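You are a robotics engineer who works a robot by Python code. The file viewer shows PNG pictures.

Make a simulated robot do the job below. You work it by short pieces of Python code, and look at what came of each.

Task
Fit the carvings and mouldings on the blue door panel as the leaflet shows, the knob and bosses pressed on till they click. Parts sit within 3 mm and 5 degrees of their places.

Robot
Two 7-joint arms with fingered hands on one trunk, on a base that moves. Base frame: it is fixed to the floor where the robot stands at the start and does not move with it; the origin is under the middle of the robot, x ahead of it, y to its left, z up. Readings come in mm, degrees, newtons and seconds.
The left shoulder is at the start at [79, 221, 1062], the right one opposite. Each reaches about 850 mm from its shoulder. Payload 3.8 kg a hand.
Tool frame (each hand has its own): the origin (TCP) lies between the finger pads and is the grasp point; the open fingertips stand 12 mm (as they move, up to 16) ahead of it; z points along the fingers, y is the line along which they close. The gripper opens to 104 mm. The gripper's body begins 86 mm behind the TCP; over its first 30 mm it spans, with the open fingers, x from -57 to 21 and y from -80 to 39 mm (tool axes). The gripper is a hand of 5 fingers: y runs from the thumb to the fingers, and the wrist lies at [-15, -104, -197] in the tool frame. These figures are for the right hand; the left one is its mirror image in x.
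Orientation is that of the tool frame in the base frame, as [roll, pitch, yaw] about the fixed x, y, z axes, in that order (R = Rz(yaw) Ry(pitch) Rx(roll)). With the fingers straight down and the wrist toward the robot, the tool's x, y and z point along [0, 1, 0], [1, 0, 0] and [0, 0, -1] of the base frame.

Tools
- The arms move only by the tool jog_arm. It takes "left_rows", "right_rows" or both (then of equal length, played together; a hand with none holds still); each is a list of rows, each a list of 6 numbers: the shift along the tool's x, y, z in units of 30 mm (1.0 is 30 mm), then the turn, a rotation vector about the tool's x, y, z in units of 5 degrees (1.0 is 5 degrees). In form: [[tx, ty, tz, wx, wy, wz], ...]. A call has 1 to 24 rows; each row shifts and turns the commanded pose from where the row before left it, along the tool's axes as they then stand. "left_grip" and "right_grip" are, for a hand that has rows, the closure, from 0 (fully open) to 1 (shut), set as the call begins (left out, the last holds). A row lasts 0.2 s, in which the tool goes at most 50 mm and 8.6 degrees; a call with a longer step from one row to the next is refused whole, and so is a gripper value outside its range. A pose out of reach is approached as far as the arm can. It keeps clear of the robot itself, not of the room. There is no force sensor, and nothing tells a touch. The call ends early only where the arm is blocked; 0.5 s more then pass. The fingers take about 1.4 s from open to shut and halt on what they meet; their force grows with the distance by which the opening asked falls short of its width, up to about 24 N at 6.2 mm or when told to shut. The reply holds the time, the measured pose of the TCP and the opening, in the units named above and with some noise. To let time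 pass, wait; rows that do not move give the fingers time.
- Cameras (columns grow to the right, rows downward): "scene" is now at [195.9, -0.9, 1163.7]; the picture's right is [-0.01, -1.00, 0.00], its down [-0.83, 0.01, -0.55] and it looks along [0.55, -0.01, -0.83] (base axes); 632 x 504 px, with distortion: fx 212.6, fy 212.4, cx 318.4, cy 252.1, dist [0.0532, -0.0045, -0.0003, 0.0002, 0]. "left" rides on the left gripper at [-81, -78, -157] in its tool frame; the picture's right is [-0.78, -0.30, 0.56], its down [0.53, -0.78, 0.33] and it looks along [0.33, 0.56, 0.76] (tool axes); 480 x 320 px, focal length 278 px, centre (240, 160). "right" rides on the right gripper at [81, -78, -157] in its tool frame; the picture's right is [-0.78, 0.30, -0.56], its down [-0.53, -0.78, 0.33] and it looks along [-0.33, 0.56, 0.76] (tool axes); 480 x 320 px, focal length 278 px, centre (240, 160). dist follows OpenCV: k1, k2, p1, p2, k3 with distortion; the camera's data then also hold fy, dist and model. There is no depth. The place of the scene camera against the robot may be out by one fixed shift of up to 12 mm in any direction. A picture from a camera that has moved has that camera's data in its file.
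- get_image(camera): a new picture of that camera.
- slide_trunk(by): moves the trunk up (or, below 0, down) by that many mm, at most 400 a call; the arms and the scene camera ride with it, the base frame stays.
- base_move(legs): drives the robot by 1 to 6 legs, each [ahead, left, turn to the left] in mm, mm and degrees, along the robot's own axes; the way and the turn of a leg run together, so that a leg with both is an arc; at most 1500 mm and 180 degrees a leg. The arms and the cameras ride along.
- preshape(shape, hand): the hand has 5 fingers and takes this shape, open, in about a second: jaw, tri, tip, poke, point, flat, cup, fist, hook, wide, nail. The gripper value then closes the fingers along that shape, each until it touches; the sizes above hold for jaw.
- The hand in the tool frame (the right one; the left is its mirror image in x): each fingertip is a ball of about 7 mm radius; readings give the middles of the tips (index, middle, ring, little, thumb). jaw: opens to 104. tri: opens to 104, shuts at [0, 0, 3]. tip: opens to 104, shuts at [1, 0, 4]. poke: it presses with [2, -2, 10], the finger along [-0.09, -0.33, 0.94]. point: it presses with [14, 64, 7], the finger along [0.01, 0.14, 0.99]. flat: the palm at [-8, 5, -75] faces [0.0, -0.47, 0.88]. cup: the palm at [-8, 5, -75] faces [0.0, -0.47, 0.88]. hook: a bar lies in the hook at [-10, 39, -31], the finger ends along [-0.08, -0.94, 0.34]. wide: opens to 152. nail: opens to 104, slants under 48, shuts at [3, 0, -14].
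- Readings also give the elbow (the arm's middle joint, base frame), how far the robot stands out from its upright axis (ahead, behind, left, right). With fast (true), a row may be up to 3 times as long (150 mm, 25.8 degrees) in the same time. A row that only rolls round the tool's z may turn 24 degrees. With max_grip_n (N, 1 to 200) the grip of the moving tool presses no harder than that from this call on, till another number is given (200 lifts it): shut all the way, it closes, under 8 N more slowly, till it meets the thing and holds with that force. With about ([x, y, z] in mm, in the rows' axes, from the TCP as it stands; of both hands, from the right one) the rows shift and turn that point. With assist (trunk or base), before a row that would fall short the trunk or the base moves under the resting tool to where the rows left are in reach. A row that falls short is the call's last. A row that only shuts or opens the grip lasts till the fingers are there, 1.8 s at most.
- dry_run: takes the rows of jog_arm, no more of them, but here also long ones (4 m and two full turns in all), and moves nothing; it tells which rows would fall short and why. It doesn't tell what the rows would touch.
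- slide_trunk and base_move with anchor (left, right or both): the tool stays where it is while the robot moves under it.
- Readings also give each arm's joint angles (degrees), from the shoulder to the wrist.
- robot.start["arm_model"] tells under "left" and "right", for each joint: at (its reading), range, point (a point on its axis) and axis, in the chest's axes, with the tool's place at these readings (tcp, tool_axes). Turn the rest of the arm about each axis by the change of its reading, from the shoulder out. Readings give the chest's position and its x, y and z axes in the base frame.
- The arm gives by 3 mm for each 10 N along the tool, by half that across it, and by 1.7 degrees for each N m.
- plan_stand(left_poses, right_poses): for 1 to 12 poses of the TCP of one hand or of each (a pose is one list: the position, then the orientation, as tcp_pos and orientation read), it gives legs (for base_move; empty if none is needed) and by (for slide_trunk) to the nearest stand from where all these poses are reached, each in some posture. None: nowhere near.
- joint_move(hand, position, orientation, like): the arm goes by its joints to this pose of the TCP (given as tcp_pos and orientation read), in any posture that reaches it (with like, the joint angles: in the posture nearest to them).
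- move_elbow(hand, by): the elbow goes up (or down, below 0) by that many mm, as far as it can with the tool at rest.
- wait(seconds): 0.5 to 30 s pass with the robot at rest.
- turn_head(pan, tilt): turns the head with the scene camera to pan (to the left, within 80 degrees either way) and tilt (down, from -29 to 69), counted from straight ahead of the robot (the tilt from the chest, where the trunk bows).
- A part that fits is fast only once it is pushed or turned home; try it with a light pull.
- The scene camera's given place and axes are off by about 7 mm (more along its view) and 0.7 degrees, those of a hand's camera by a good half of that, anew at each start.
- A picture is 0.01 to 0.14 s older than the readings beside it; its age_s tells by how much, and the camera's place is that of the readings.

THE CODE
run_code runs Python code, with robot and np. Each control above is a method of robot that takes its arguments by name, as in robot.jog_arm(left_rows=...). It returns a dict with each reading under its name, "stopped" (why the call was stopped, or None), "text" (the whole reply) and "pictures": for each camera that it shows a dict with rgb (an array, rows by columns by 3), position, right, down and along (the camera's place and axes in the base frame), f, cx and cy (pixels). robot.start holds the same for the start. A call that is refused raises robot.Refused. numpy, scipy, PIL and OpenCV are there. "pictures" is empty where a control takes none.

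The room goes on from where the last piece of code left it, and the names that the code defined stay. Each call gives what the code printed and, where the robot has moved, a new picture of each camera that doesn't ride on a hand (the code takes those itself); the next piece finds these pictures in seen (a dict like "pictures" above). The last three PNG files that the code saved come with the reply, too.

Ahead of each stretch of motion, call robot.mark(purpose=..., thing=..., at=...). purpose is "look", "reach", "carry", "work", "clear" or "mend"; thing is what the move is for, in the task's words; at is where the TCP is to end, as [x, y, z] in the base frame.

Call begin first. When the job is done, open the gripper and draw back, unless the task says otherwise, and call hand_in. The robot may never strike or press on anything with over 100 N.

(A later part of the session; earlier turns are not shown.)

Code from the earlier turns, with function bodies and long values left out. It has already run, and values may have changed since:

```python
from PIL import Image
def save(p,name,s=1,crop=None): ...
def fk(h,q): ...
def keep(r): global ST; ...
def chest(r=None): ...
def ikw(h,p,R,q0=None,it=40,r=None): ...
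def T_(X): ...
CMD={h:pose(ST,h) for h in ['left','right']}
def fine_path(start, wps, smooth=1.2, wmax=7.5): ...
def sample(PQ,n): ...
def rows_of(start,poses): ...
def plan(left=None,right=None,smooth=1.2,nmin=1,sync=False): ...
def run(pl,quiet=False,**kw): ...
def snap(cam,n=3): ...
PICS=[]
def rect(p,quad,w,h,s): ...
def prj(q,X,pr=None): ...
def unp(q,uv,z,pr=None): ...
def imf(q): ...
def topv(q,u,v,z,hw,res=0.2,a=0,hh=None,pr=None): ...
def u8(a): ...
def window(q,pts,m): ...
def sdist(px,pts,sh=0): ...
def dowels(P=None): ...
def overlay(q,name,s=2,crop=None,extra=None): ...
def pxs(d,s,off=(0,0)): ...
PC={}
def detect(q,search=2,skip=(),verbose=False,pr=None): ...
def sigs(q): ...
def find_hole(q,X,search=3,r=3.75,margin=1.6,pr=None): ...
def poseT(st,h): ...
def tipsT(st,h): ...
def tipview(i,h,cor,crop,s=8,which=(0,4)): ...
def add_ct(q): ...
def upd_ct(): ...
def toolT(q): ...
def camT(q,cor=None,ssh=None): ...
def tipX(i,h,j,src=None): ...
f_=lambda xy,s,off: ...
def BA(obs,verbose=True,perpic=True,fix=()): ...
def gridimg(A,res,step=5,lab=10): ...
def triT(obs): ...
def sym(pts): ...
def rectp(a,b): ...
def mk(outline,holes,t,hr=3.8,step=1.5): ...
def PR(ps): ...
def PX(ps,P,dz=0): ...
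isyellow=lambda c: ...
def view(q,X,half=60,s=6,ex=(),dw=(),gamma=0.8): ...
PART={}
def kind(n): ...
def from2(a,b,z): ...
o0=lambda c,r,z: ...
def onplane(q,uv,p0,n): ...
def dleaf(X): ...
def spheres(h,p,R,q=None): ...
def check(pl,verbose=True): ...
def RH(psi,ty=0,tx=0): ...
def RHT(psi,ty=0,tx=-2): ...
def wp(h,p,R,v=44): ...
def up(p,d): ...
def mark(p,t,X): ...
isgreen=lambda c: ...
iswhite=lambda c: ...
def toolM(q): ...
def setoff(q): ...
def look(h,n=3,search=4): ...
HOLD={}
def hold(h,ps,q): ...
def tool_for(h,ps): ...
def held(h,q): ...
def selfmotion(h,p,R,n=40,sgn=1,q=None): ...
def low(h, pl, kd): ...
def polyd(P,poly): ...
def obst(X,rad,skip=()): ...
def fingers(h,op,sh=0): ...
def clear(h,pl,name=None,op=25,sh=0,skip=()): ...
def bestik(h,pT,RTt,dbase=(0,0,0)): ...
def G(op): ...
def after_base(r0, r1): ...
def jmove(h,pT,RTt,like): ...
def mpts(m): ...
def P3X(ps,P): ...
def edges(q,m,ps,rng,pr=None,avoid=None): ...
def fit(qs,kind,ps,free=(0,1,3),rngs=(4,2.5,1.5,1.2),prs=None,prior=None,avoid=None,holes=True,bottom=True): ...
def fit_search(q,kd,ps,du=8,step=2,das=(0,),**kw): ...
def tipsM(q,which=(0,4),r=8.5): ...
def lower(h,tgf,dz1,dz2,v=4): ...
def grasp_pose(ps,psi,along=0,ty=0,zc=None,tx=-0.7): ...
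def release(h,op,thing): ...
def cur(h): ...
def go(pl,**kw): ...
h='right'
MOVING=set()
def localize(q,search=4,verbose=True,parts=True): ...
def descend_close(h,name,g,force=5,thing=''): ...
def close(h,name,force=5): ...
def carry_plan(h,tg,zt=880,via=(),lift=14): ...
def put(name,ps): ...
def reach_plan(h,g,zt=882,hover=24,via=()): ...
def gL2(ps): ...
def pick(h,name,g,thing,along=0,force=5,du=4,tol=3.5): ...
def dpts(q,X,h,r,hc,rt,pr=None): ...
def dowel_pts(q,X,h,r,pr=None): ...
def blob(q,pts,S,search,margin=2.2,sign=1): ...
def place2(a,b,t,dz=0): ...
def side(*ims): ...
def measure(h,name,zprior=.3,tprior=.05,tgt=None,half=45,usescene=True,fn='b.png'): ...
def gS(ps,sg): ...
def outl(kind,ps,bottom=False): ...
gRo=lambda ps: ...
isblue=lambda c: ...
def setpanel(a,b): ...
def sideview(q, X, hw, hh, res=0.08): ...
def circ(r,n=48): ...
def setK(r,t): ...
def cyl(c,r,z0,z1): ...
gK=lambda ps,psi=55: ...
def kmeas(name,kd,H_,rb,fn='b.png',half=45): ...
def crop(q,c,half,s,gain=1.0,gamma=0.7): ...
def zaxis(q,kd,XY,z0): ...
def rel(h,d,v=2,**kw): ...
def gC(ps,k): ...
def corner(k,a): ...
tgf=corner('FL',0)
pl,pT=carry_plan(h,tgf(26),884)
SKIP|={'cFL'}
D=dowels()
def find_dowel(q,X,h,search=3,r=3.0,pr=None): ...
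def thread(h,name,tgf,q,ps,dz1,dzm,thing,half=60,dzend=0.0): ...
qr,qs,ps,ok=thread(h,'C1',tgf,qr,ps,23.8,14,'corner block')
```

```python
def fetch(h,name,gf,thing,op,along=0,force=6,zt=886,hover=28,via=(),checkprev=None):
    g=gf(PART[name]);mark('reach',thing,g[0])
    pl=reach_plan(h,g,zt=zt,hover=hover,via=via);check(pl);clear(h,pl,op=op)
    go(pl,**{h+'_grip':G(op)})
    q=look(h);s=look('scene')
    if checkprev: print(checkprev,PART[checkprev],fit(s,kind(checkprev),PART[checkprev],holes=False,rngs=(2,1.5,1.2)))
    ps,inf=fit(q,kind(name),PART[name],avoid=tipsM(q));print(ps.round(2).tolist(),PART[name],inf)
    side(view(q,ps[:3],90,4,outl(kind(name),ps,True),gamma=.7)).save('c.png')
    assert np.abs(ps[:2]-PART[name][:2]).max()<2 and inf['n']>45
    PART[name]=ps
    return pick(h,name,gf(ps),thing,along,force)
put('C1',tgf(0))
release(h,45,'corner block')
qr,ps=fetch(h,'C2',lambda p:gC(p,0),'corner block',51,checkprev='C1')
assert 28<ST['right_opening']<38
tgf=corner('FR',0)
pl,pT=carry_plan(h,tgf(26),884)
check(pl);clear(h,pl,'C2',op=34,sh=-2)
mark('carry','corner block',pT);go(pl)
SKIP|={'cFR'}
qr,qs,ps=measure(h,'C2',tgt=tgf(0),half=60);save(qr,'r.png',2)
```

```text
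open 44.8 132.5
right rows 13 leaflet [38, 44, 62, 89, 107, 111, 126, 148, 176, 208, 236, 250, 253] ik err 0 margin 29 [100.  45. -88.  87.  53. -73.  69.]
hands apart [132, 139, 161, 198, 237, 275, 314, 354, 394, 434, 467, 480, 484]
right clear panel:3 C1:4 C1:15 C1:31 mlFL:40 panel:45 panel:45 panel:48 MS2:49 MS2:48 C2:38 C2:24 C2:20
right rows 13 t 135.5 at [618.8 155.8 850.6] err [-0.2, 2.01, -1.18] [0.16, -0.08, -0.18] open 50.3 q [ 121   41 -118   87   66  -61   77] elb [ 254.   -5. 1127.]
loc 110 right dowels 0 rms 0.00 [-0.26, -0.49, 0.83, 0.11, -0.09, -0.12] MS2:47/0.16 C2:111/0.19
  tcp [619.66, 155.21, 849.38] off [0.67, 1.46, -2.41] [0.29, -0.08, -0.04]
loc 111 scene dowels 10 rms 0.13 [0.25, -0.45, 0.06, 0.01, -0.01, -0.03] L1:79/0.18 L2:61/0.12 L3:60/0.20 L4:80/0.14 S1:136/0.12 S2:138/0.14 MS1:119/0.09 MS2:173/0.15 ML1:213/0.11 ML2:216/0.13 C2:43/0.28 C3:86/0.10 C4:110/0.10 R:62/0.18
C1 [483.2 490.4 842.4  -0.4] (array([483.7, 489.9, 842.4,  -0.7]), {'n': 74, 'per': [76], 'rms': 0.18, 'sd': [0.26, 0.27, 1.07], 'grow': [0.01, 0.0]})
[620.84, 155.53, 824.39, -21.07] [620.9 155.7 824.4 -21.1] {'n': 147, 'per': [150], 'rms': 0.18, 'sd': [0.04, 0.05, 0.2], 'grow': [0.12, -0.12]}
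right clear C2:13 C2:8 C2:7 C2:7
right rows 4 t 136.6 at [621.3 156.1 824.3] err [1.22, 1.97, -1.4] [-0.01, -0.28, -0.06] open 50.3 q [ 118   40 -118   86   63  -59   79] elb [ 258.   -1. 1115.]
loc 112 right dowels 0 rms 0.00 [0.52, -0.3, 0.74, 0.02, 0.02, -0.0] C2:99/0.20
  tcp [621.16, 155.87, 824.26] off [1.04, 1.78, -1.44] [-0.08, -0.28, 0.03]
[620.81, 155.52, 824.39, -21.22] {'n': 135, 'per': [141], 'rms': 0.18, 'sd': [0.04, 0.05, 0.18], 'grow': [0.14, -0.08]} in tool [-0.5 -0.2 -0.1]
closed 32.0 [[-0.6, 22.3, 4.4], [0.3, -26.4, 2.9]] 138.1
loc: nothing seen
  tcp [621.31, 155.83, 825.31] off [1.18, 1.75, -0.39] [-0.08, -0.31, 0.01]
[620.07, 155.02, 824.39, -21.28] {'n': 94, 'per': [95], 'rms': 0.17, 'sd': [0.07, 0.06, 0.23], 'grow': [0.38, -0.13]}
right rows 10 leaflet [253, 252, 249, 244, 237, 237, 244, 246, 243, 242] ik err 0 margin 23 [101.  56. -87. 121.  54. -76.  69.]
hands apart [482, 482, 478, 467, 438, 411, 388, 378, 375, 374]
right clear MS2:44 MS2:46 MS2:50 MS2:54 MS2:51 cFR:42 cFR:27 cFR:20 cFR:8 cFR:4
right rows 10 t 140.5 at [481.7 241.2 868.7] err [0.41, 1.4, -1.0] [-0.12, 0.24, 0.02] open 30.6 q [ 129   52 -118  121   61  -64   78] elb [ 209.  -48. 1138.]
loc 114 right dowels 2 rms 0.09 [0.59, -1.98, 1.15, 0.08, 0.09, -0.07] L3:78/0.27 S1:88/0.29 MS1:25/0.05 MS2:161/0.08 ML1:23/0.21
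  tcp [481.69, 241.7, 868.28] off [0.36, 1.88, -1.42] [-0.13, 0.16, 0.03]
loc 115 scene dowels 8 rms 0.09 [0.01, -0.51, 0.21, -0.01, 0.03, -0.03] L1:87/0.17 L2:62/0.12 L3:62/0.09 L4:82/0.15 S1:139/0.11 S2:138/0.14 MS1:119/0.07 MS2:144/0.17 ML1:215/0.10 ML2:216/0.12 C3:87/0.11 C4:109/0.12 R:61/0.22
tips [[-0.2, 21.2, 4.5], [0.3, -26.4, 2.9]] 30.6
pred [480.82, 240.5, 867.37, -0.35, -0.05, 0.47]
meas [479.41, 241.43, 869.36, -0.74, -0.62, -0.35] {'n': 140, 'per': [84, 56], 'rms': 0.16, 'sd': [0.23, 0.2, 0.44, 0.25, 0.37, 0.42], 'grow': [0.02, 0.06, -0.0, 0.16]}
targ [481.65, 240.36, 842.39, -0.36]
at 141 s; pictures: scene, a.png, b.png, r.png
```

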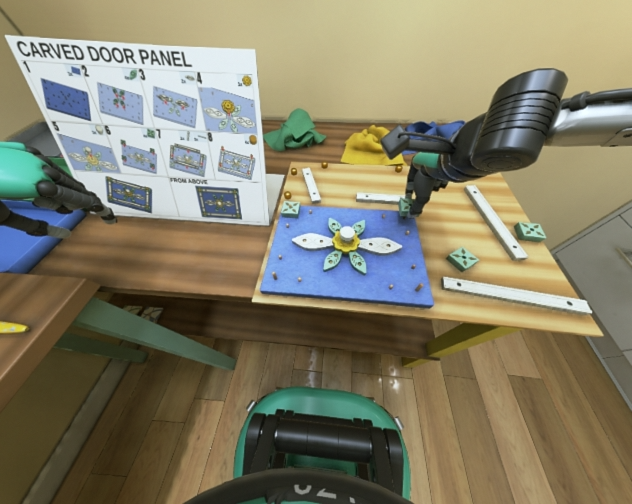

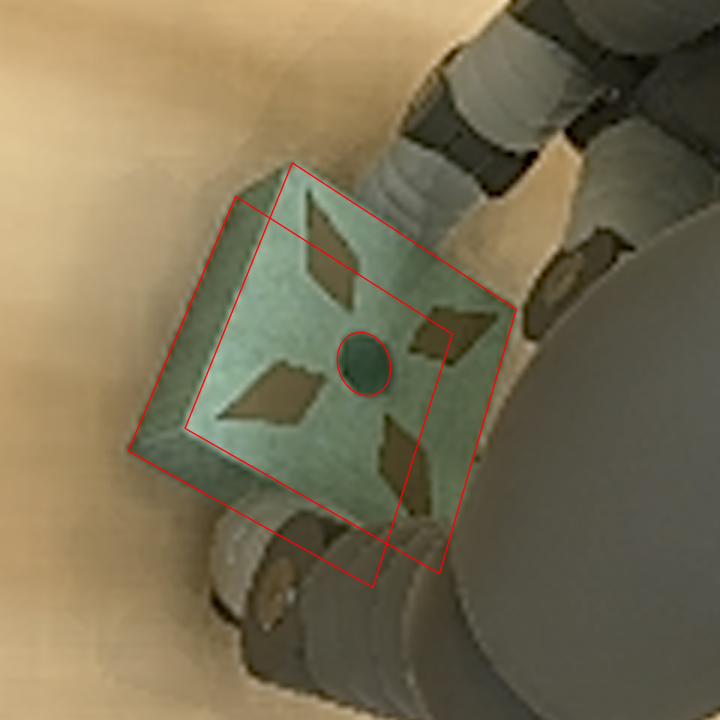

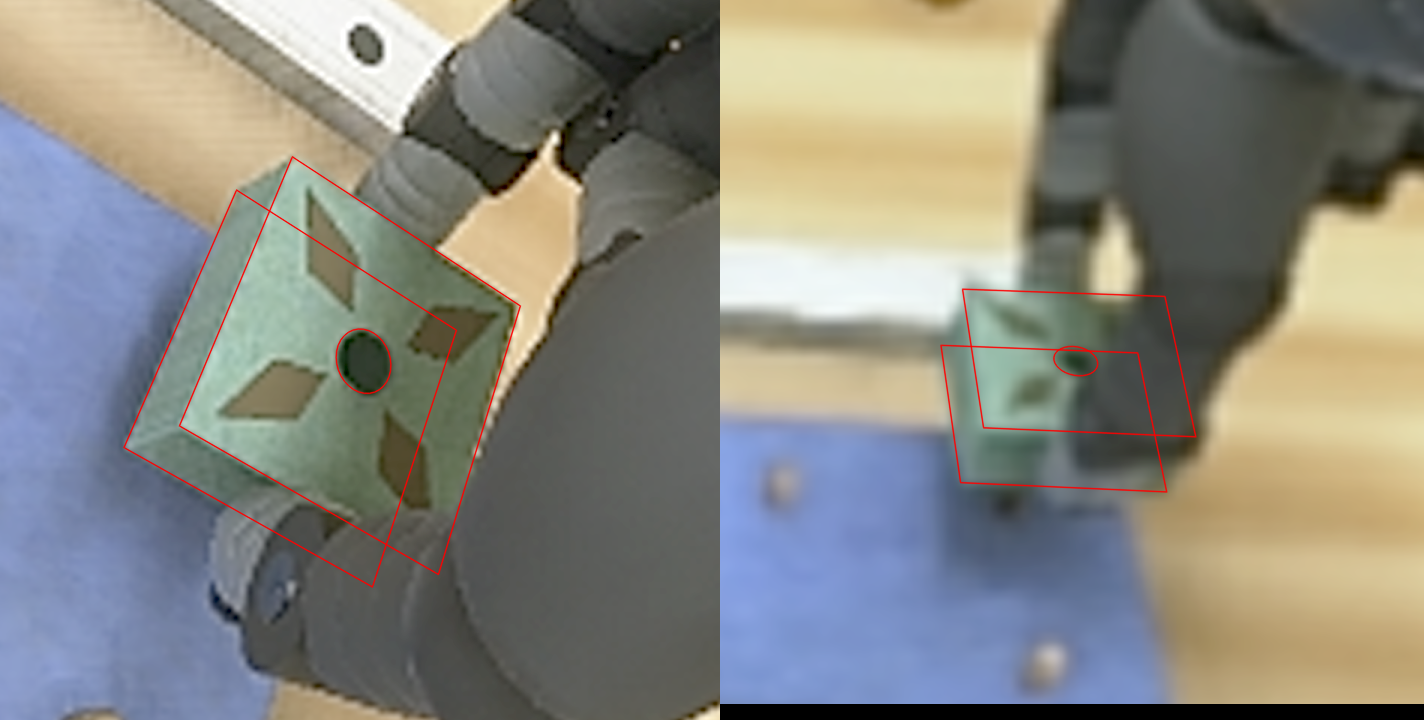

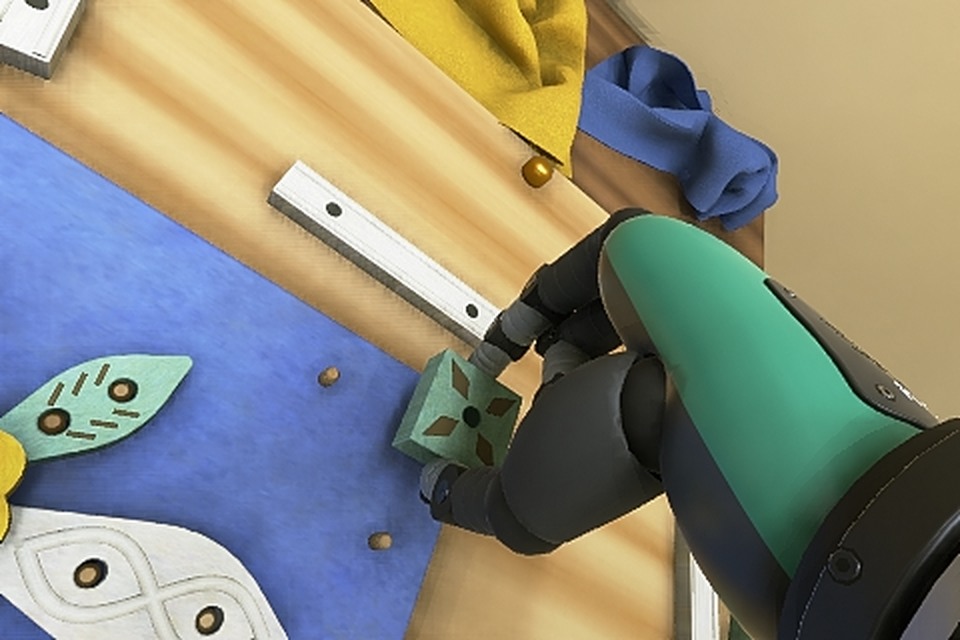

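```python
def close(h,name,force=5):
    q0=[q for q in PICS if q['cam']==h][-1]
    keep(robot.jog_arm(**{h+'_rows':[[0]*6],h+'_grip':1.0},max_grip_n=force));print('closed',ST[h+'_opening'],np.array(ST[h+'_fingertips'])[[0,4]].tolist(),ST['t']);MOVING.add(name)
    q=snap(h);camT(q);PC[q['id']]=PC[q0['id']].copy();setoff(q);print('  tcp',toolM(q)[0].round(2).tolist())
    return q
ps[:3]=[479.6,241.25,869.0]
qr,qs,ps,ok=thread(h,'C2',tgf,qr,ps,24.3,14,'corner block')
```

```text
right rows 6 t 142.0 at [482.6 240.5 856.1] err [-0.73, 1.54, -0.99] [-0.12, 0.04, -0.06] open 30.8 q [ 127   52 -118  121   59  -63   78] elb [ 212.  -48. 1135.]
loc 116 right dowels 2 rms 0.11 [0.18, -0.56, 0.05, 0.04, -0.01, -0.05] L3:77/0.29 S1:75/0.36 MS2:159/0.09
  tcp [484.18, 240.94, 856.54] off [0.81, 2.0, -0.54] [-0.07, -0.0, -0.05]
loc 117 scene dowels 8 rms 0.08 [-0.03, -0.51, 0.27, -0.0, 0.03, -0.03] L1:86/0.16 L2:62/0.13 L3:62/0.10 L4:82/0.18 S1:139/0.11 S2:138/0.14 MS1:119/0.08 MS2:158/0.20 ML1:213/0.10 ML2:216/0.13 C3:87/0.12 C4:110/0.11 R:62/0.23
tips [[-0.2, 21.2, 4.5], [0.3, -26.4, 2.9]] 30.8
pred [482.09, 240.48, 857.26, -0.44, 0.06, -0.16]
meas [481.42, 240.79, 858.13, -0.18, -0.7, 0.14] {'n': 92, 'per': [92], 'rms': 0.16, 'sd': [0.36, 0.33, 0.72, 0.25, 0.42, 0.44], 'grow': [0.02, 0.0]}
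targ [481.65, 240.36, 842.39, -0.36]
right rows 4 t 143.1 at [484.9 240.6 840.9] err [1.59, 1.9, -0.89] [-0.12, -0.06, 0.02] open 30.9 q [ 125   52 -119  121   57  -62   80] elb [ 219.  -46. 1127.]
loc 118 right dowels 2 rms 0.13 [0.68, 0.26, 0.34, 0.01, 0.05, 0.03] L3:79/0.30 S1:69/0.41 MS2:156/0.11
  tcp [484.29, 240.99, 841.45] off [1.03, 2.33, -0.33] [-0.09, -0.07, 0.13]
loc 119 scene dowels 8 rms 0.08 [-0.06, -0.34, 0.24, 0.02, 0.03, -0.04] L1:86/0.18 L2:61/0.13 L3:60/0.11 L4:81/0.15 S1:139/0.12 S2:138/0.14 MS1:119/0.07 MS2:134/0.15 ML1:182/0.11 ML2:216/0.13 C3:87/0.13 C4:110/0.12 R:61/0.22
tips [[-0.2, 21.2, 4.5], [0.3, -26.4, 2.9]] 30.9
pred [481.87, 240.69, 842.6, -0.18, -0.02, -0.07]
meas [481.8, 240.49, 842.94, 0.03, -0.08, -0.07] {'n': 87, 'per': [87], 'rms': 0.14, 'sd': [0.32, 0.28, 0.61, 0.23, 0.33, 0.42], 'grow': [0.0, 0.07]}
targ [481.65, 240.36, 842.39, -0.36]
at 143 s; pictures: scene, a.png, b.png
```

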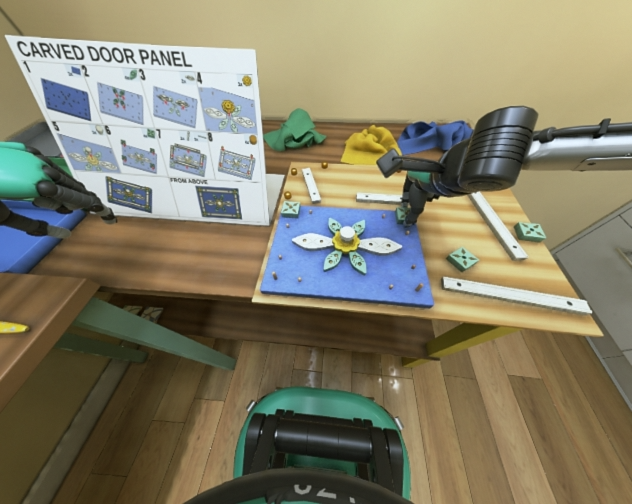

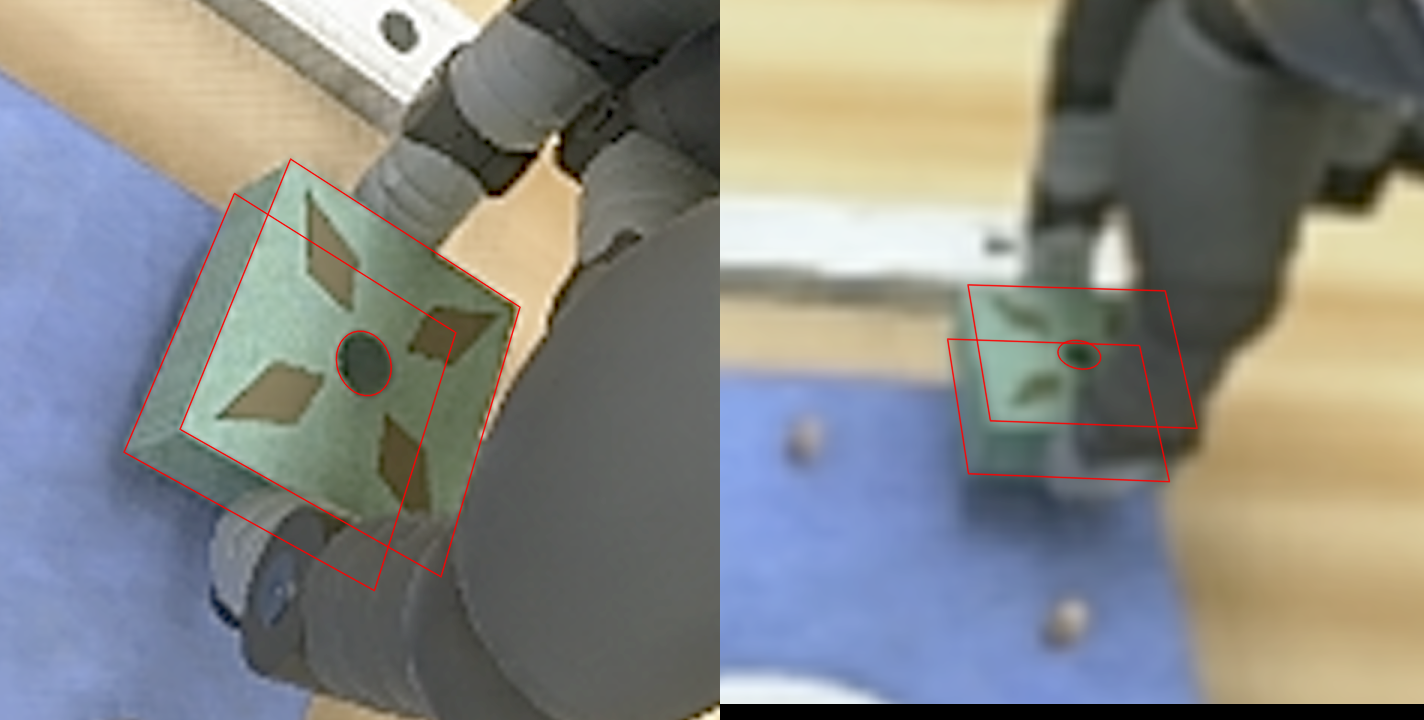

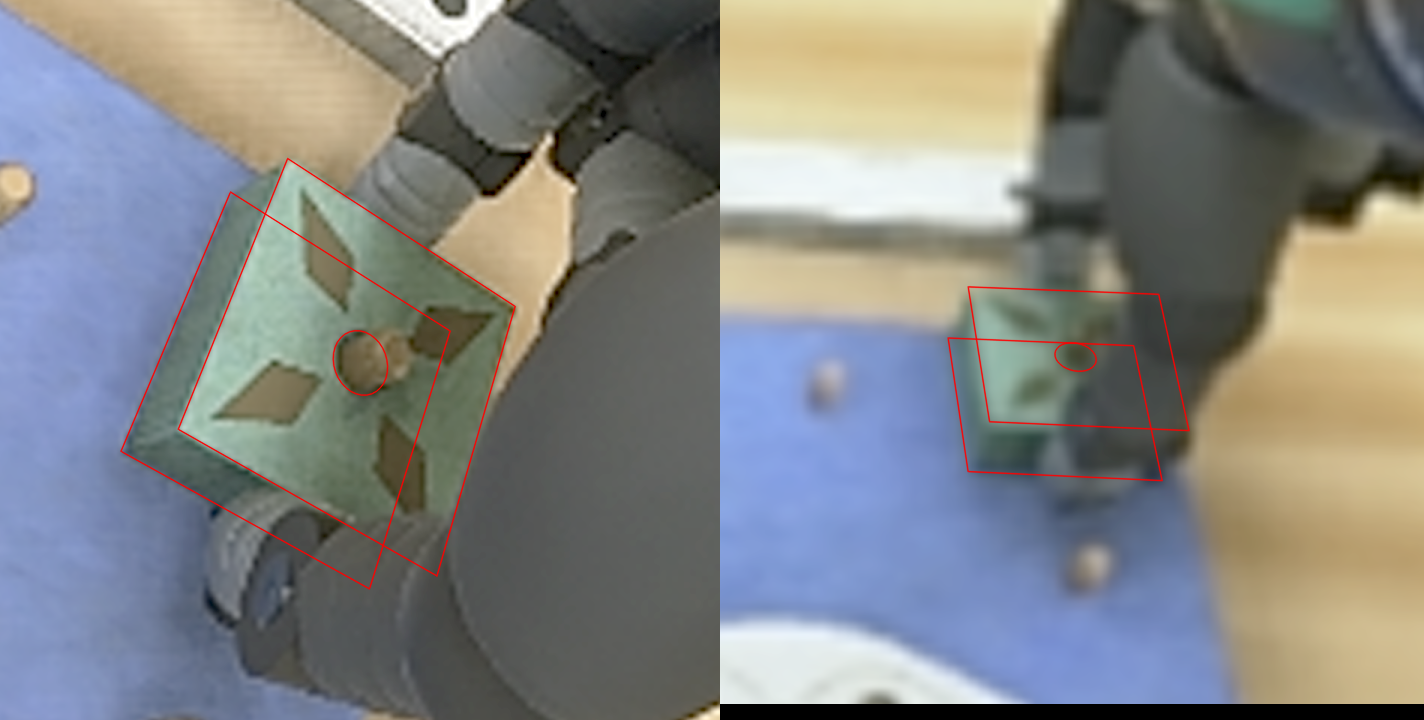

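```python
put('C2',tgf(0))
release(h,45,'corner block')
def sim(h,poses,q=None):
    q=np.array(ST[h+'_joint angles'] if q is None else q,float);c,Rc=chest();out=[]
    for p,R in poses:
        q,e,mg=ikw(h,p,R,q,12);out.append((q.round().astype(int).tolist(),round(e),round(mg.min()),T_(c+Rc@fk(h,q)[2][3]).round().astype(int).tolist()))
    return out
def longdry(h,tposes):
    ps_=[wp(h,*t)[:2] for t in tposes];r=robot.dry_run(**{h+'_rows':rows_of(CMD[h],ps_)});print(r['text'].split('\n')[0])
    fine=sample(fine_path(CMD[h],[wp(h,*t) for t in tposes]),40)
    for o in sim(h,fine)[3::4]: print('   ',o)
for k in (0,1):
    g=gC(PART['C3'],k);p0,R0_=cur(h)
    longdry(h,[(up(p0,40),R0_),(up(g[0],40),g[1]),g,(up(g[0],60),g[1]),((313,491,885),RHT(90)),((313,491,842),RHT(90))])
```

```text
open 44.3 144.6
every row is in reach
    ([108, 59, -93, 123, 58, -72, 67], 0, 21, [199, -68, 1079])
    ([99, 73, -84, 129, 64, -64, 46], 0, 15, [135, -105, 1060])
    ([92, 87, -79, 132, 78, -54, 19], 0, 12, [69, -123, 1063])
    ([84, 92, -77, 132, 82, -47, 6], 0, 12, [45, -126, 1066])
    ([85, 89, -69, 134, 88, -54, 6], 0, 10, [57, -125, 1067])
    ([84, 77, -67, 136, 86, -58, 7], 0, 8, [114, -112, 1047])
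    ([84, 62, -67, 134, 83, -62, 7], 0, 10, [181, -77, 1023])
    ([86, 45, -71, 129, 82, -64, 5], 0, 15, [242, -20, 1008])
    ([88, 29, -74, 120, 82, -65, -1], 0, 24, [284, 49, 1002])
    ([84, 28, -77, 118, 78, -62, -3], 0, 26, [281, 56, 981])
every row is in reach
    ([108, 62, -93, 123, 61, -66, 56], 0, 21, [187, -77, 1077])
    ([98, 70, -83, 122, 77, -57, 21], 0, 22, [150, -98, 1058])
    ([91, 73, -75, 116, 98, -57, -17], 0, 28, [134, -105, 1049])
    ([83, 72, -67, 109, 112, -69, -47], 0, 35, [138, -102, 1036])
    ([80, 67, -62, 102, 118, -84, -70], 0, 31, [154, -93, 1024])
    ([92, 66, -77, 98, 123, -94, -91], 0, 21, [169, -87, 1042])
    ([98, 65, -81, 102, 126, -91, -84], 0, 24, [174, -85, 1056])
    ([89, 56, -71, 115, 115, -75, -53], 0, 29, [208, -58, 1028])
    ([90, 38, -74, 120, 95, -64, -17], 0, 24, [266, 10, 1016])
    ([87, 29, -80, 118, 80, -60, -3], 0, 26, [284, 53, 993])
at 145 s; pictures: scene
```

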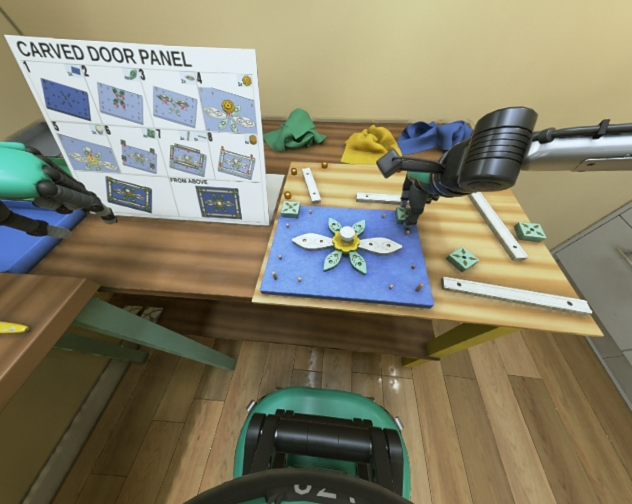

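```python
qr,ps=fetch(h,'C3',lambda p:gC(p,0),'corner block',51,checkprev='C2',zt=880)
assert 28<ST['right_opening']<38
tgf=corner('NL',90)
pl,pT=carry_plan(h,tgf(26),886,via=[((330,340,888),RHT(68))])
check(pl);clear(h,pl,'C3',op=34,sh=-2)
mark('carry','corner block',pT);go(pl)
SKIP|={'cNL'}
qr,qs,ps=measure(h,'C3',tgt=tgf(0),half=60);save(qr,'r.png',2)
```

```text
right rows 10 leaflet [235, 243, 267, 297, 323, 334, 345, 357, 368, 371] ik err 0 margin 12 [ 91.  92. -82. 132.  84. -49.   6.]
hands apart [373, 377, 392, 413, 438, 464, 491, 516, 530, 534]
right clear panel:4 C2:5 C2:15 cFR:24 C2:25 C2:28 C2:34 C3:34 C3:22 C3:20
right rows 10 t 147.1 at [389.8 141.4 850.4] err [0.76, 2.18, -1.22] [-0.01, -0.01, -0.04] open 50.6 q [ 130   92 -120  132   83  -50    6] elb [  43. -126. 1061.]
loc 120 right dowels 5 rms 0.21 [-0.53, 0.84, -0.64, 0.02, -0.06, -0.07] S1:118/0.17 MS2:184/0.22 ML1:74/0.14 ML2:89/0.19 C3:102/0.20 C4:52/0.11
  tcp [389.77, 141.71, 850.91] off [0.69, 2.45, -0.72] [-0.01, 0.04, 0.08]
loc 121 scene dowels 10 rms 0.11 [0.07, -0.69, 0.12, -0.03, 0.02, -0.03] L1:83/0.17 L2:61/0.15 L3:60/0.07 L4:82/0.19 S1:138/0.14 S2:138/0.13 MS1:119/0.08 MS2:172/0.17 ML1:90/0.12 ML2:216/0.14 C3:87/0.14 C4:23/0.32 R:62/0.20
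C2 [481.6 240.4 842.4  -0.4] (array([482. , 239.9, 842.4,  -0.3]), {'n': 92, 'per': [94], 'rms': 0.14, 'sd': [0.24, 0.14, 0.74], 'grow': [0.03, 0.0]})
[389.98, 141.48, 824.39, 36.22] [390.1 141.6 824.4  36.2] {'n': 143, 'per': [144], 'rms': 0.13, 'sd': [0.04, 0.04, 0.18], 'grow': [0.12, -0.19]}
right clear C3:15 C3:8 C3:7 C3:7
right rows 4 t 148.2 at [389.9 140.2 823. ] err [0.63, 1.17, -1.01] [0.01, 0.18, -0.24] open 50.6 q [ 126   91 -122  132   79  -46    7] elb [  50. -125. 1058.]
loc 122 right dowels 5 rms 0.27 [1.52, -0.47, 0.96, 0.05, -0.17, -0.08] S1:70/0.16 MS2:154/0.28 ML1:55/0.09 ML2:81/0.25 C3:111/0.19
  tcp [390.34, 141.05, 823.12] off [1.08, 2.05, -0.88] [0.07, 0.25, -0.08]
[389.83, 141.5, 824.39, 36.05] {'n': 140, 'per': [148], 'rms': 0.16, 'sd': [0.04, 0.04, 0.18], 'grow': [0.08, -0.12]} in tool [ 0.7 -0.1 -1.3]
closed 34.4 [[0.5, 21.7, 3.5], [-0.4, -26.5, 3.8]] 149.7
  tcp [390.16, 141.06, 823.26]
[388.86, 140.29, 824.39, 36.51] {'n': 115, 'per': [124], 'rms': 0.18, 'sd': [0.05, 0.05, 0.21], 'grow': [0.31, -0.21]}
right rows 14 leaflet [370, 370, 365, 350, 312, 276, 244, 217, 192, 170, 156, 148, 141, 139] ik err 0 margin 6 [ 93.  27. -81. 118.  83. -61.   0.]
hands apart [534, 533, 526, 512, 474, 428, 382, 337, 293, 249, 205, 183, 184, 185]
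right clear ML2:20 ML2:22 ML2:24 ML2:40 msNR:39 cNR:30 cNR:30 R:33 R:31 L4:39 cNL:28 cNL:22 cNL:9 cNL:4
right rows 14 t 152.9 at [313.6 492.6 866. ] err [1.08, 1.72, -2.01] [-0.03, -0.24, -0.17] open 31.2 q [ 120   25 -106  117  100  -38    0] elb [ 290.   67. 1141.]
loc 124 right dowels 2 rms 0.07 [1.63, 0.3, -0.56, -0.04, 0.05, -0.03] S2:57/0.25
  tcp [313.22, 493.01, 866.84] off [0.72, 2.14, -1.17] [-0.05, -0.25, -0.1]
loc 125 scene dowels 5 rms 0.12 [0.19, -0.28, 0.25, -0.01, 0.01, -0.07] L1:83/0.14 L2:61/0.10 L3:62/0.10 L4:48/0.16 S1:136/0.13 S2:72/0.18 MS2:167/0.15 ML1:215/0.10 ML2:216/0.13 C4:109/0.09 R:60/0.18
tips [[0.0, 21.7, 3.8], [0.0, -25.0, 3.1]] 31.2
pred [313.05, 491.51, 867.98, 89.63, -0.48, 0.12]
meas [312.52, 491.32, 868.83, 89.03, -1.11, 0.32] {'n': 187, 'per': [108, 84], 'rms': 0.14, 'sd': [0.32, 0.31, 0.64, 0.2, 0.32, 0.37], 'grow': [0.05, -0.11, 0.05, 0.04]}
targ [313.24, 491.44, 842.39, 89.64]
at 153 s; pictures: scene, a.png, b.png, r.png
```

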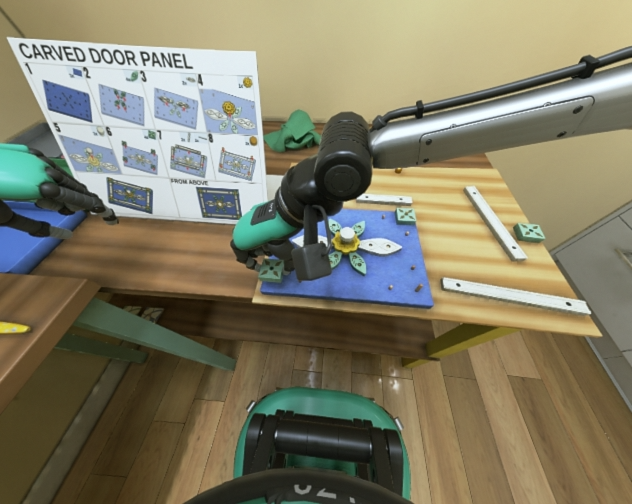

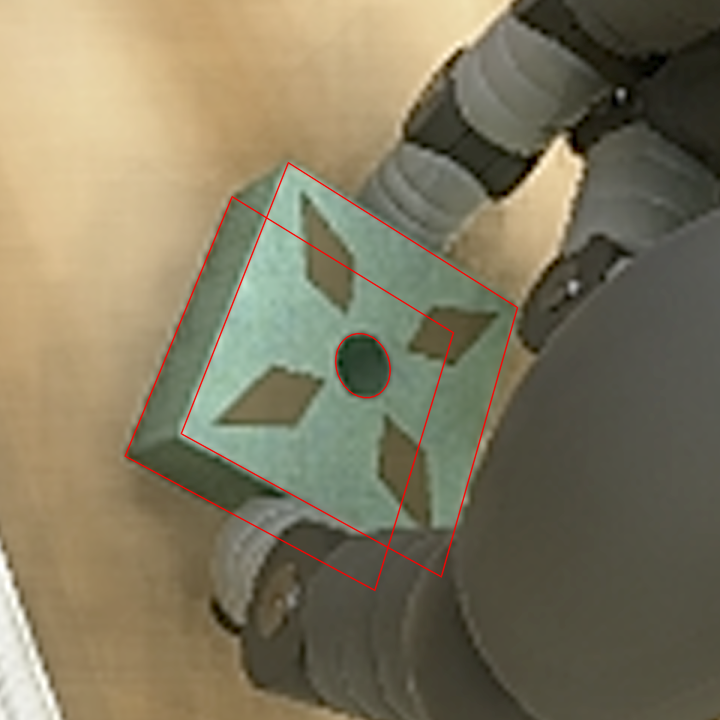

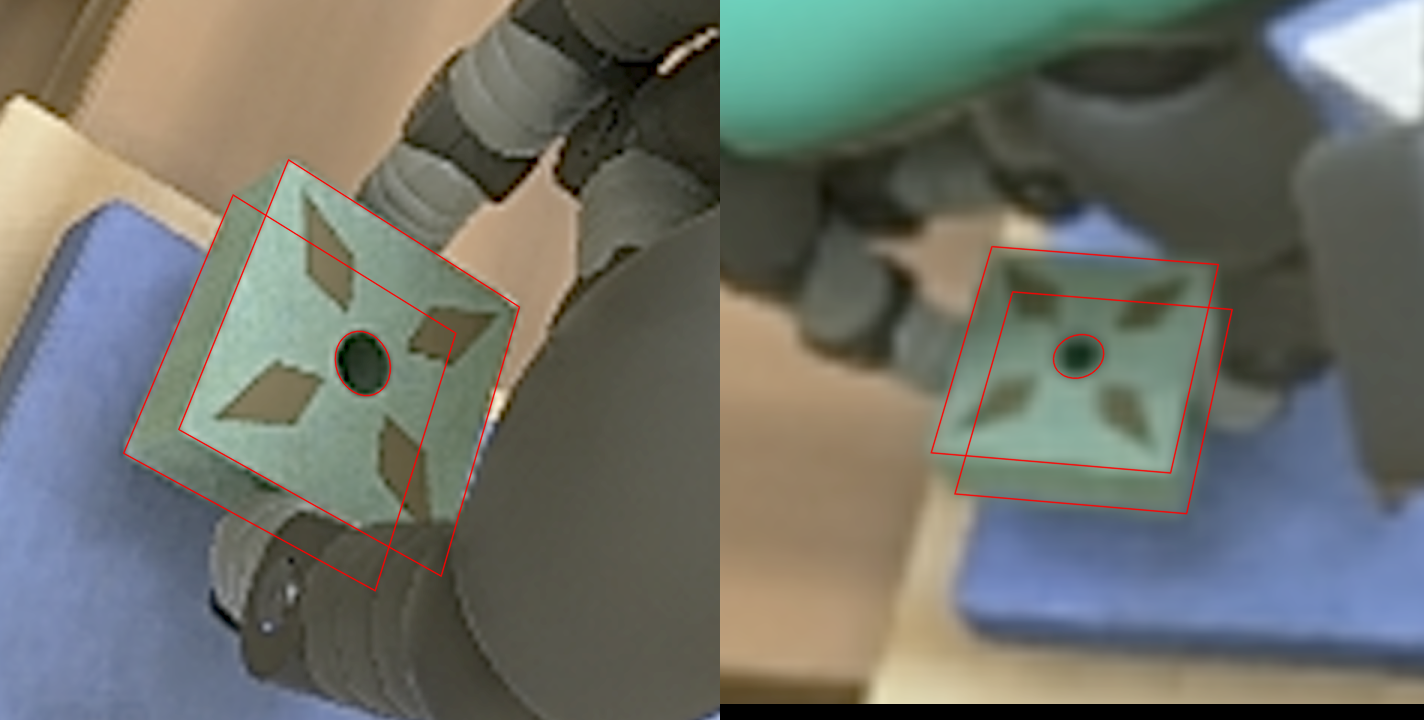

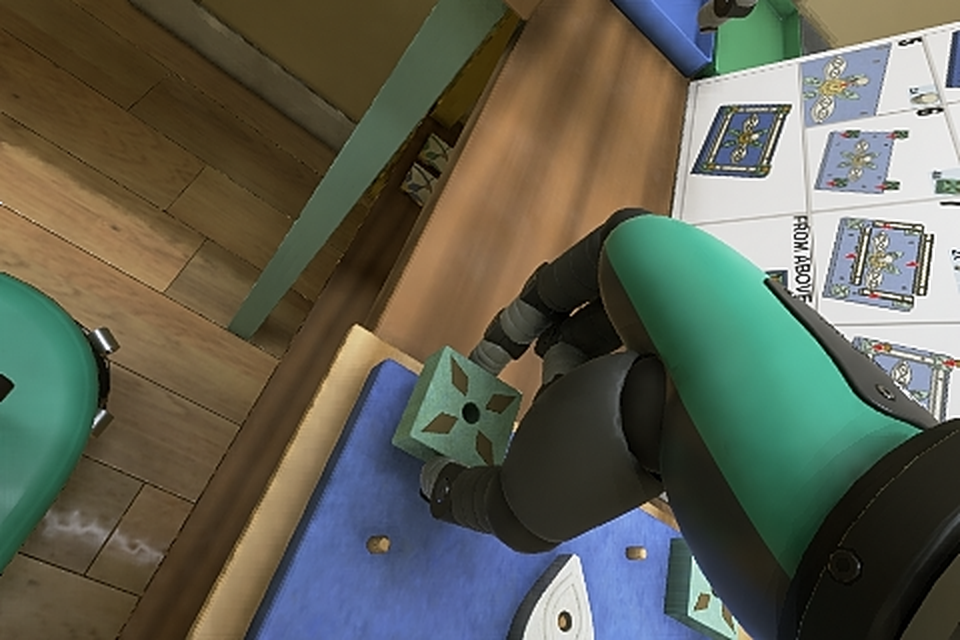

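```python
ps[:3]=[312.7,491.4,868.5]
qr,qs,ps,ok=thread(h,'C3',tgf,qr,ps,24,14,'corner block')
```

```text
right rows 5 t 154.2 at [314.3 493.  855.8] err [1.26, 2.04, -0.1] [0.17, -0.14, -0.27] open 31.2 q [ 119   25 -107  117   99  -37   -1] elb [ 293.   68. 1130.]
loc 126 right dowels 2 rms 0.06 [0.25, -0.5, -1.18, 0.0, 0.0, -0.03] S2:52/0.26
  tcp [314.33, 493.19, 856.0] off [1.29, 2.27, 0.1] [0.05, -0.15, -0.18]
loc 127 scene dowels 5 rms 0.11 [0.05, -0.27, 0.31, -0.01, 0.02, -0.08] L1:83/0.14 L2:55/0.12 L3:60/0.09 L4:50/0.17 S1:135/0.12 S2:85/0.19 MS2:149/0.17 ML1:214/0.10 ML2:215/0.12 C4:109/0.10 R:61/0.16
tips [[0.0, 21.7, 3.8], [0.0, -26.0, 2.7]] 31.2
pred [313.82, 491.57, 857.66, 89.56, 0.1, -0.1]
meas [313.55, 491.32, 858.21, 89.06, 3.94, 0.24] {'n': 117, 'per': [119], 'rms': 0.17, 'sd': [0.3, 0.32, 0.64, 0.2, 0.36, 0.36], 'grow': [0.01, -0.13]}
targ [313.24, 491.44, 842.39, 89.64]
CHECK: not as expected
at 154 s; pictures: scene, a.png
```

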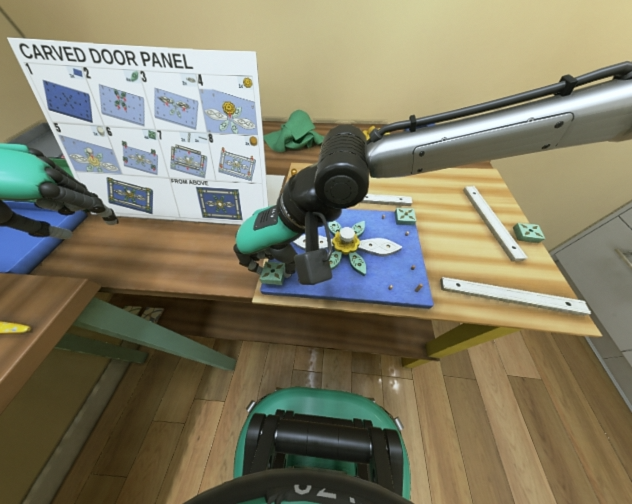

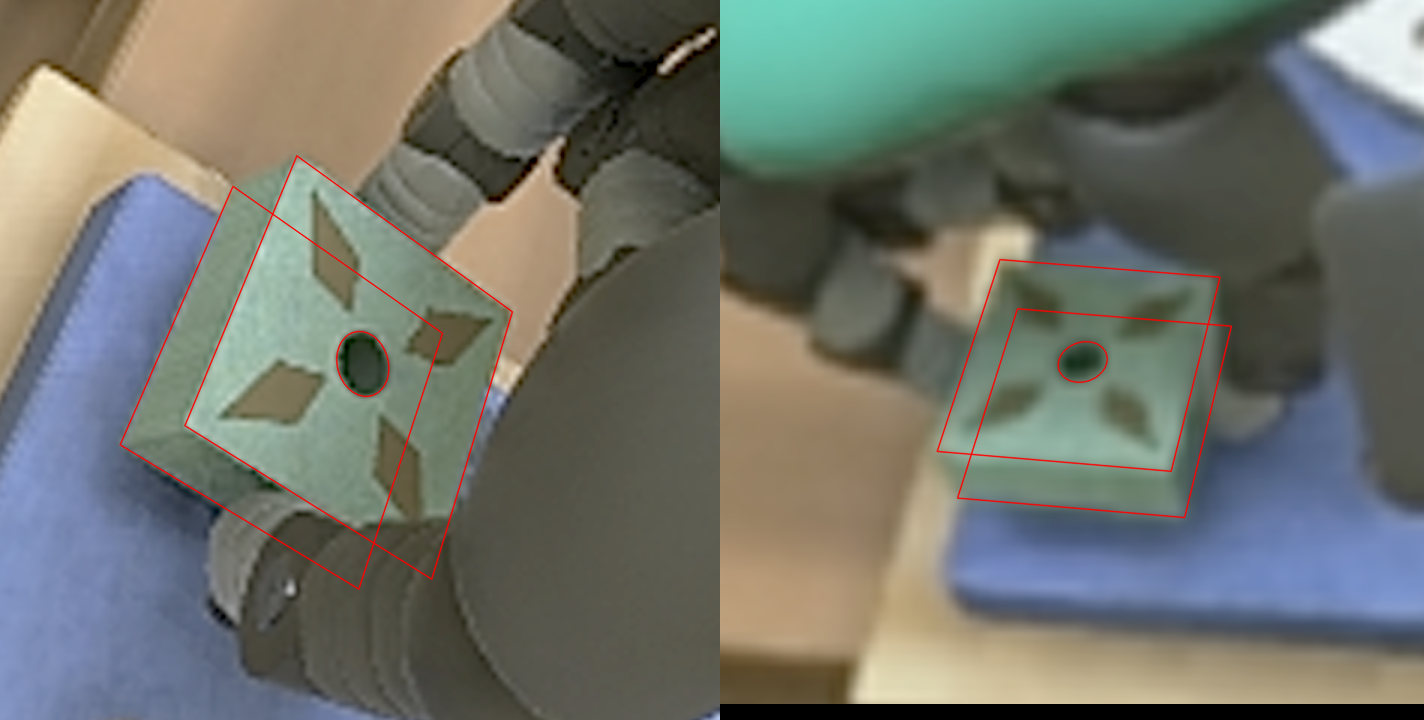

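```python
import inspect
h='right'
print(CMD[h][0],cur(h)[0],HOLD[h])
qr,qs,ps=measure(h,'C3',tgt=tgf(15.5),half=45)
Image.fromarray(qr['rgb']).resize((960,640)).save('b.png')
```

```text
[463.9 351.8 855.9] [314.3 493.2 856. ] (array([ 0.5, -1.6, -1.7]), array([[-0.,  1., -0.],
       [ 1.,  0.,  0.],
       [ 0., -0., -1.]]))
loc 128 right dowels 2 rms 0.06 [0.25, -0.49, -1.19, 0.01, 0.01, -0.03] S2:52/0.26
  tcp [314.32, 493.19, 856.0] off [1.29, 2.27, 0.1] [0.05, -0.15, -0.18]
loc 129 scene dowels 5 rms 0.11 [0.06, -0.24, 0.31, -0.0, 0.02, -0.08] L1:83/0.14 L2:57/0.12 L3:60/0.09 L4:50/0.16 S1:135/0.13 S2:84/0.19 MS2:149/0.17 ML1:215/0.11 ML2:215/0.13 C4:109/0.10 R:61/0.17
tips [[0.0, 21.7, 3.8], [0.0, -26.0, 2.7]] 31.2
pred [313.82, 491.57, 857.66, 89.56, 0.1, -0.1]
meas [313.7, 491.5, 857.87, 89.06, 3.87, 0.3] {'n': 224, 'per': [119, 109], 'rms': 0.17, 'sd': [0.26, 0.26, 0.53, 0.2, 0.35, 0.36], 'grow': [0.04, -0.15, 0.01, -0.01]}
targ [313.24, 491.44, 857.89, 89.64]
at 154 s; pictures: b.png
```

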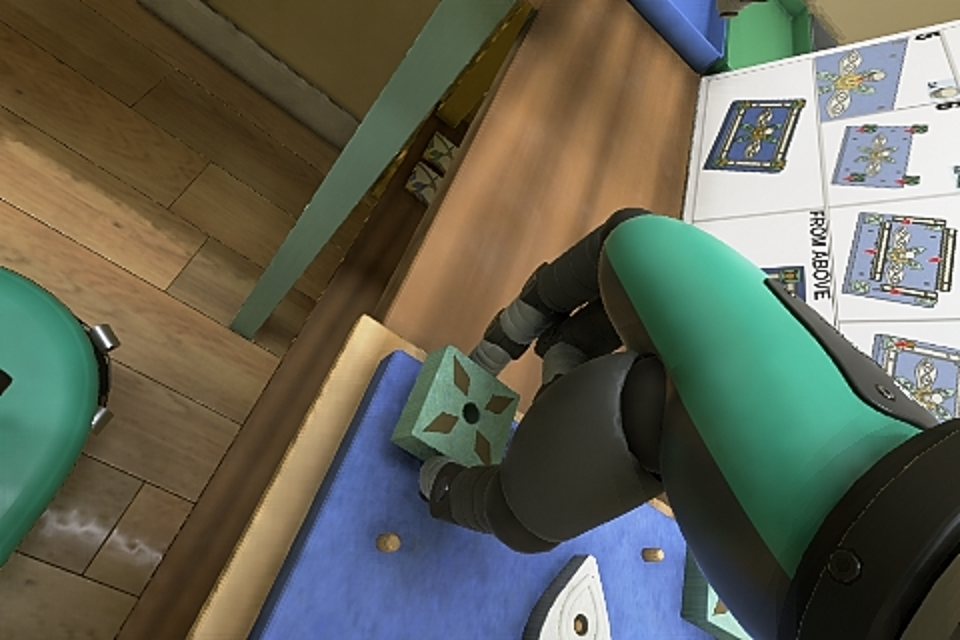

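```python
hold(h,np.r_[ps[:4],0,0],qr)
tg=tgf(0)+[-0.4,0,0,0]
t1=tool_for(h,tg+[0,0,13.5,0]);t2=tool_for(h,tg)
mark('carry','corner block',t2[0])
run(plan(right=[wp(h,*t1,2),wp(h,*t2,5)],smooth=0.6))
qr,qs,ps=measure(h,'C3',tgt=tgf(0),half=45)
```

```text
right rows 5 t 155.5 at [313.9 492.6 840.8] err [1.74, 1.74, 0.38] [-0.03, -0.04, 0.16] open 31.2 q [ 117   25 -108  116   97  -36   -2] elb [ 295.   71. 1125.]
loc 130 right dowels 1 rms 0.04 [0.94, 0.51, 0.58, -0.03, 0.04, 0.04] S2:47/0.18
  tcp [313.45, 492.97, 841.76] off [1.3, 2.12, 1.35] [0.17, -0.07, 0.12]
loc 131 scene dowels 5 rms 0.14 [0.2, -0.24, 0.27, 0.0, 0.01, -0.07] L1:83/0.16 L2:26/0.15 L3:59/0.10 L4:50/0.27 S1:135/0.13 S2:58/0.21 MS1:45/0.07 MS2:146/0.17 ML1:216/0.10 ML2:216/0.13 C4:109/0.11 R:62/0.21
tips [[0.0, 21.7, 3.8], [0.0, -26.0, 2.7]] 31.2
pred [312.86, 491.28, 843.63, 89.94, 0.08, -0.12]
meas [312.56, 491.12, 844.28, 90.1, -0.3, 0.18] {'n': 171, 'per': [103, 73], 'rms': 0.17, 'sd': [0.26, 0.28, 0.56, 0.21, 0.32, 0.39], 'grow': [0.03, -0.15, 0.0, -0.2]}
targ [313.24, 491.44, 842.39, 89.64]
at 155 s; pictures: scene, b.png
```

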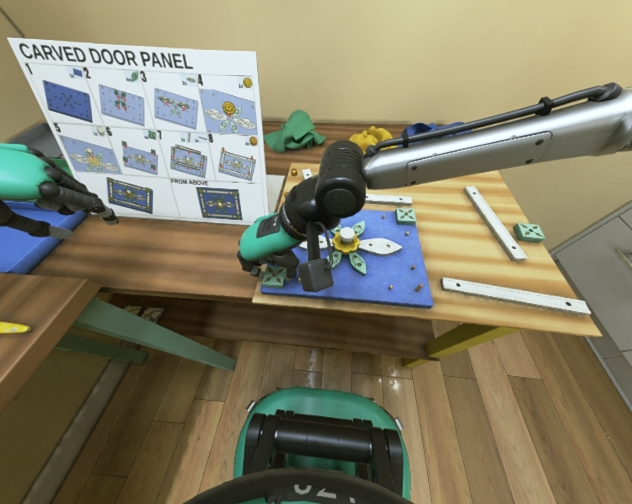

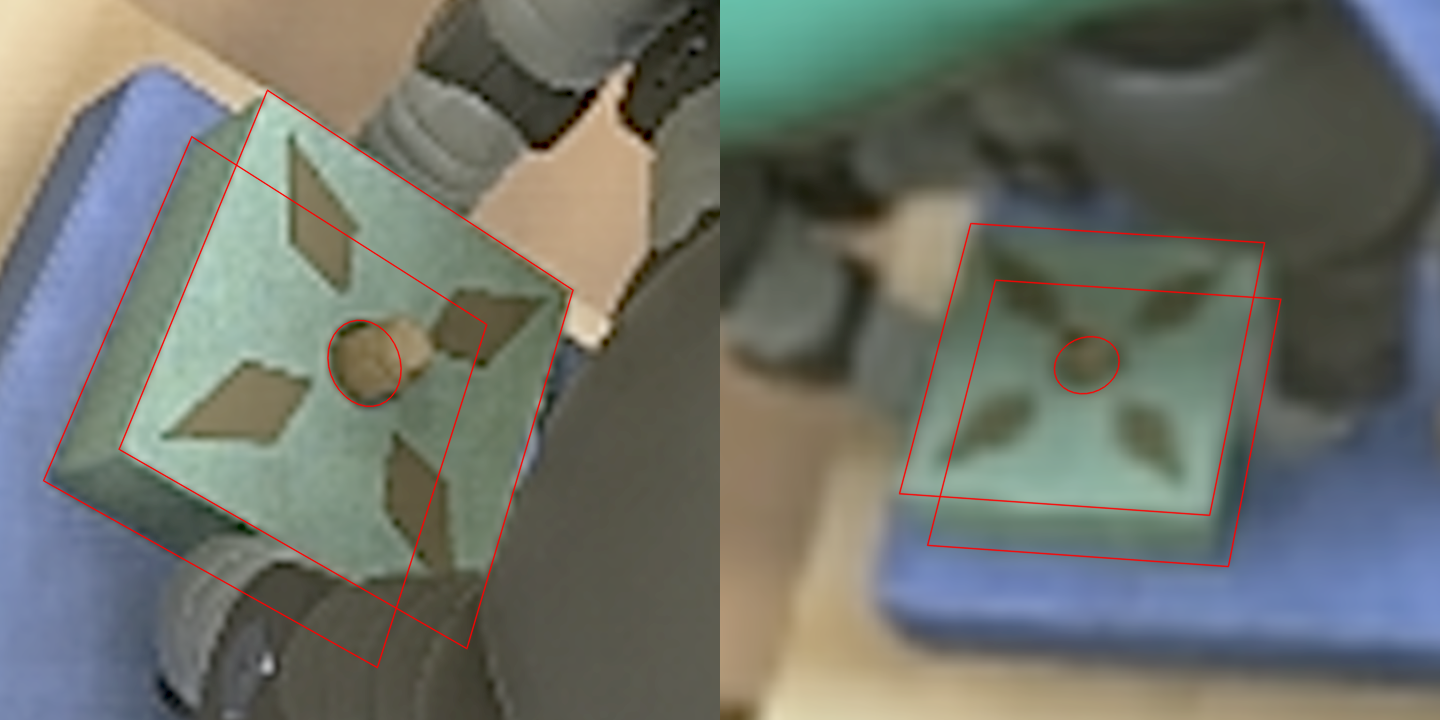

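```python
put('C3',tgf(0));release(h,45,'corner block')
q=look(h)
p_,inf=fit(q,'C',PART['C3'],avoid=tipsM(q));print(p_,inf)
g=gC(PART['C4'],1);print(g[0])
pl=reach_plan(h,g,zt=890,hover=28);check(pl);clear(h,pl,op=48)
print(robot.dry_run(right_rows=rows_of(CMD[h],pl[h][:24]))['text'])
```

```text
open 45.8 157.0
loc 132 right dowels 0 rms 0.00 [1.05, -0.12, -0.45, -0.01, 0.07, -0.03] S2:47/0.21
  tcp [313.6, 492.4, 840.32] off [1.45, 1.54, -0.09] [0.05, -0.12, 0.24]
[313.4 491.5 842.4  90.2] {'n': 116, 'per': [120], 'rms': 0.19, 'sd': [0.05, 0.05, 0.18], 'grow': [0.21, -0.17]}
[468.7  -5.4 823.3]
right rows 16 leaflet [128, 137, 149, 159, 176, 199, 225, 257, 291, 328, 366, 405, 445, 479, 492, 496] ik err 0 margin 22 [ 80.  70. -62.  75. 118. -87. -81.]
hands apart [186, 189, 202, 240, 282, 324, 367, 410, 454, 497, 541, 585, 629, 666, 682, 687]
right clear panel:3 C3:6 C3:17 cNL:28 K:33 K:20 K:15 K:29 S1:37 S1:41 panel:51 ML1:53 C4:48 C4:42 C4:24 C4:19
every row is in reach
right fingertips at the last pose, as now bent (base frame): [[451.0, -141.0, 847.0], [443.0, -176.0, 898.0], [457.0, -185.0, 907.0], [466.0, -192.0, 913.0], [423.0, -196.0, 847.0]]
at 157 s; pictures: scene
```

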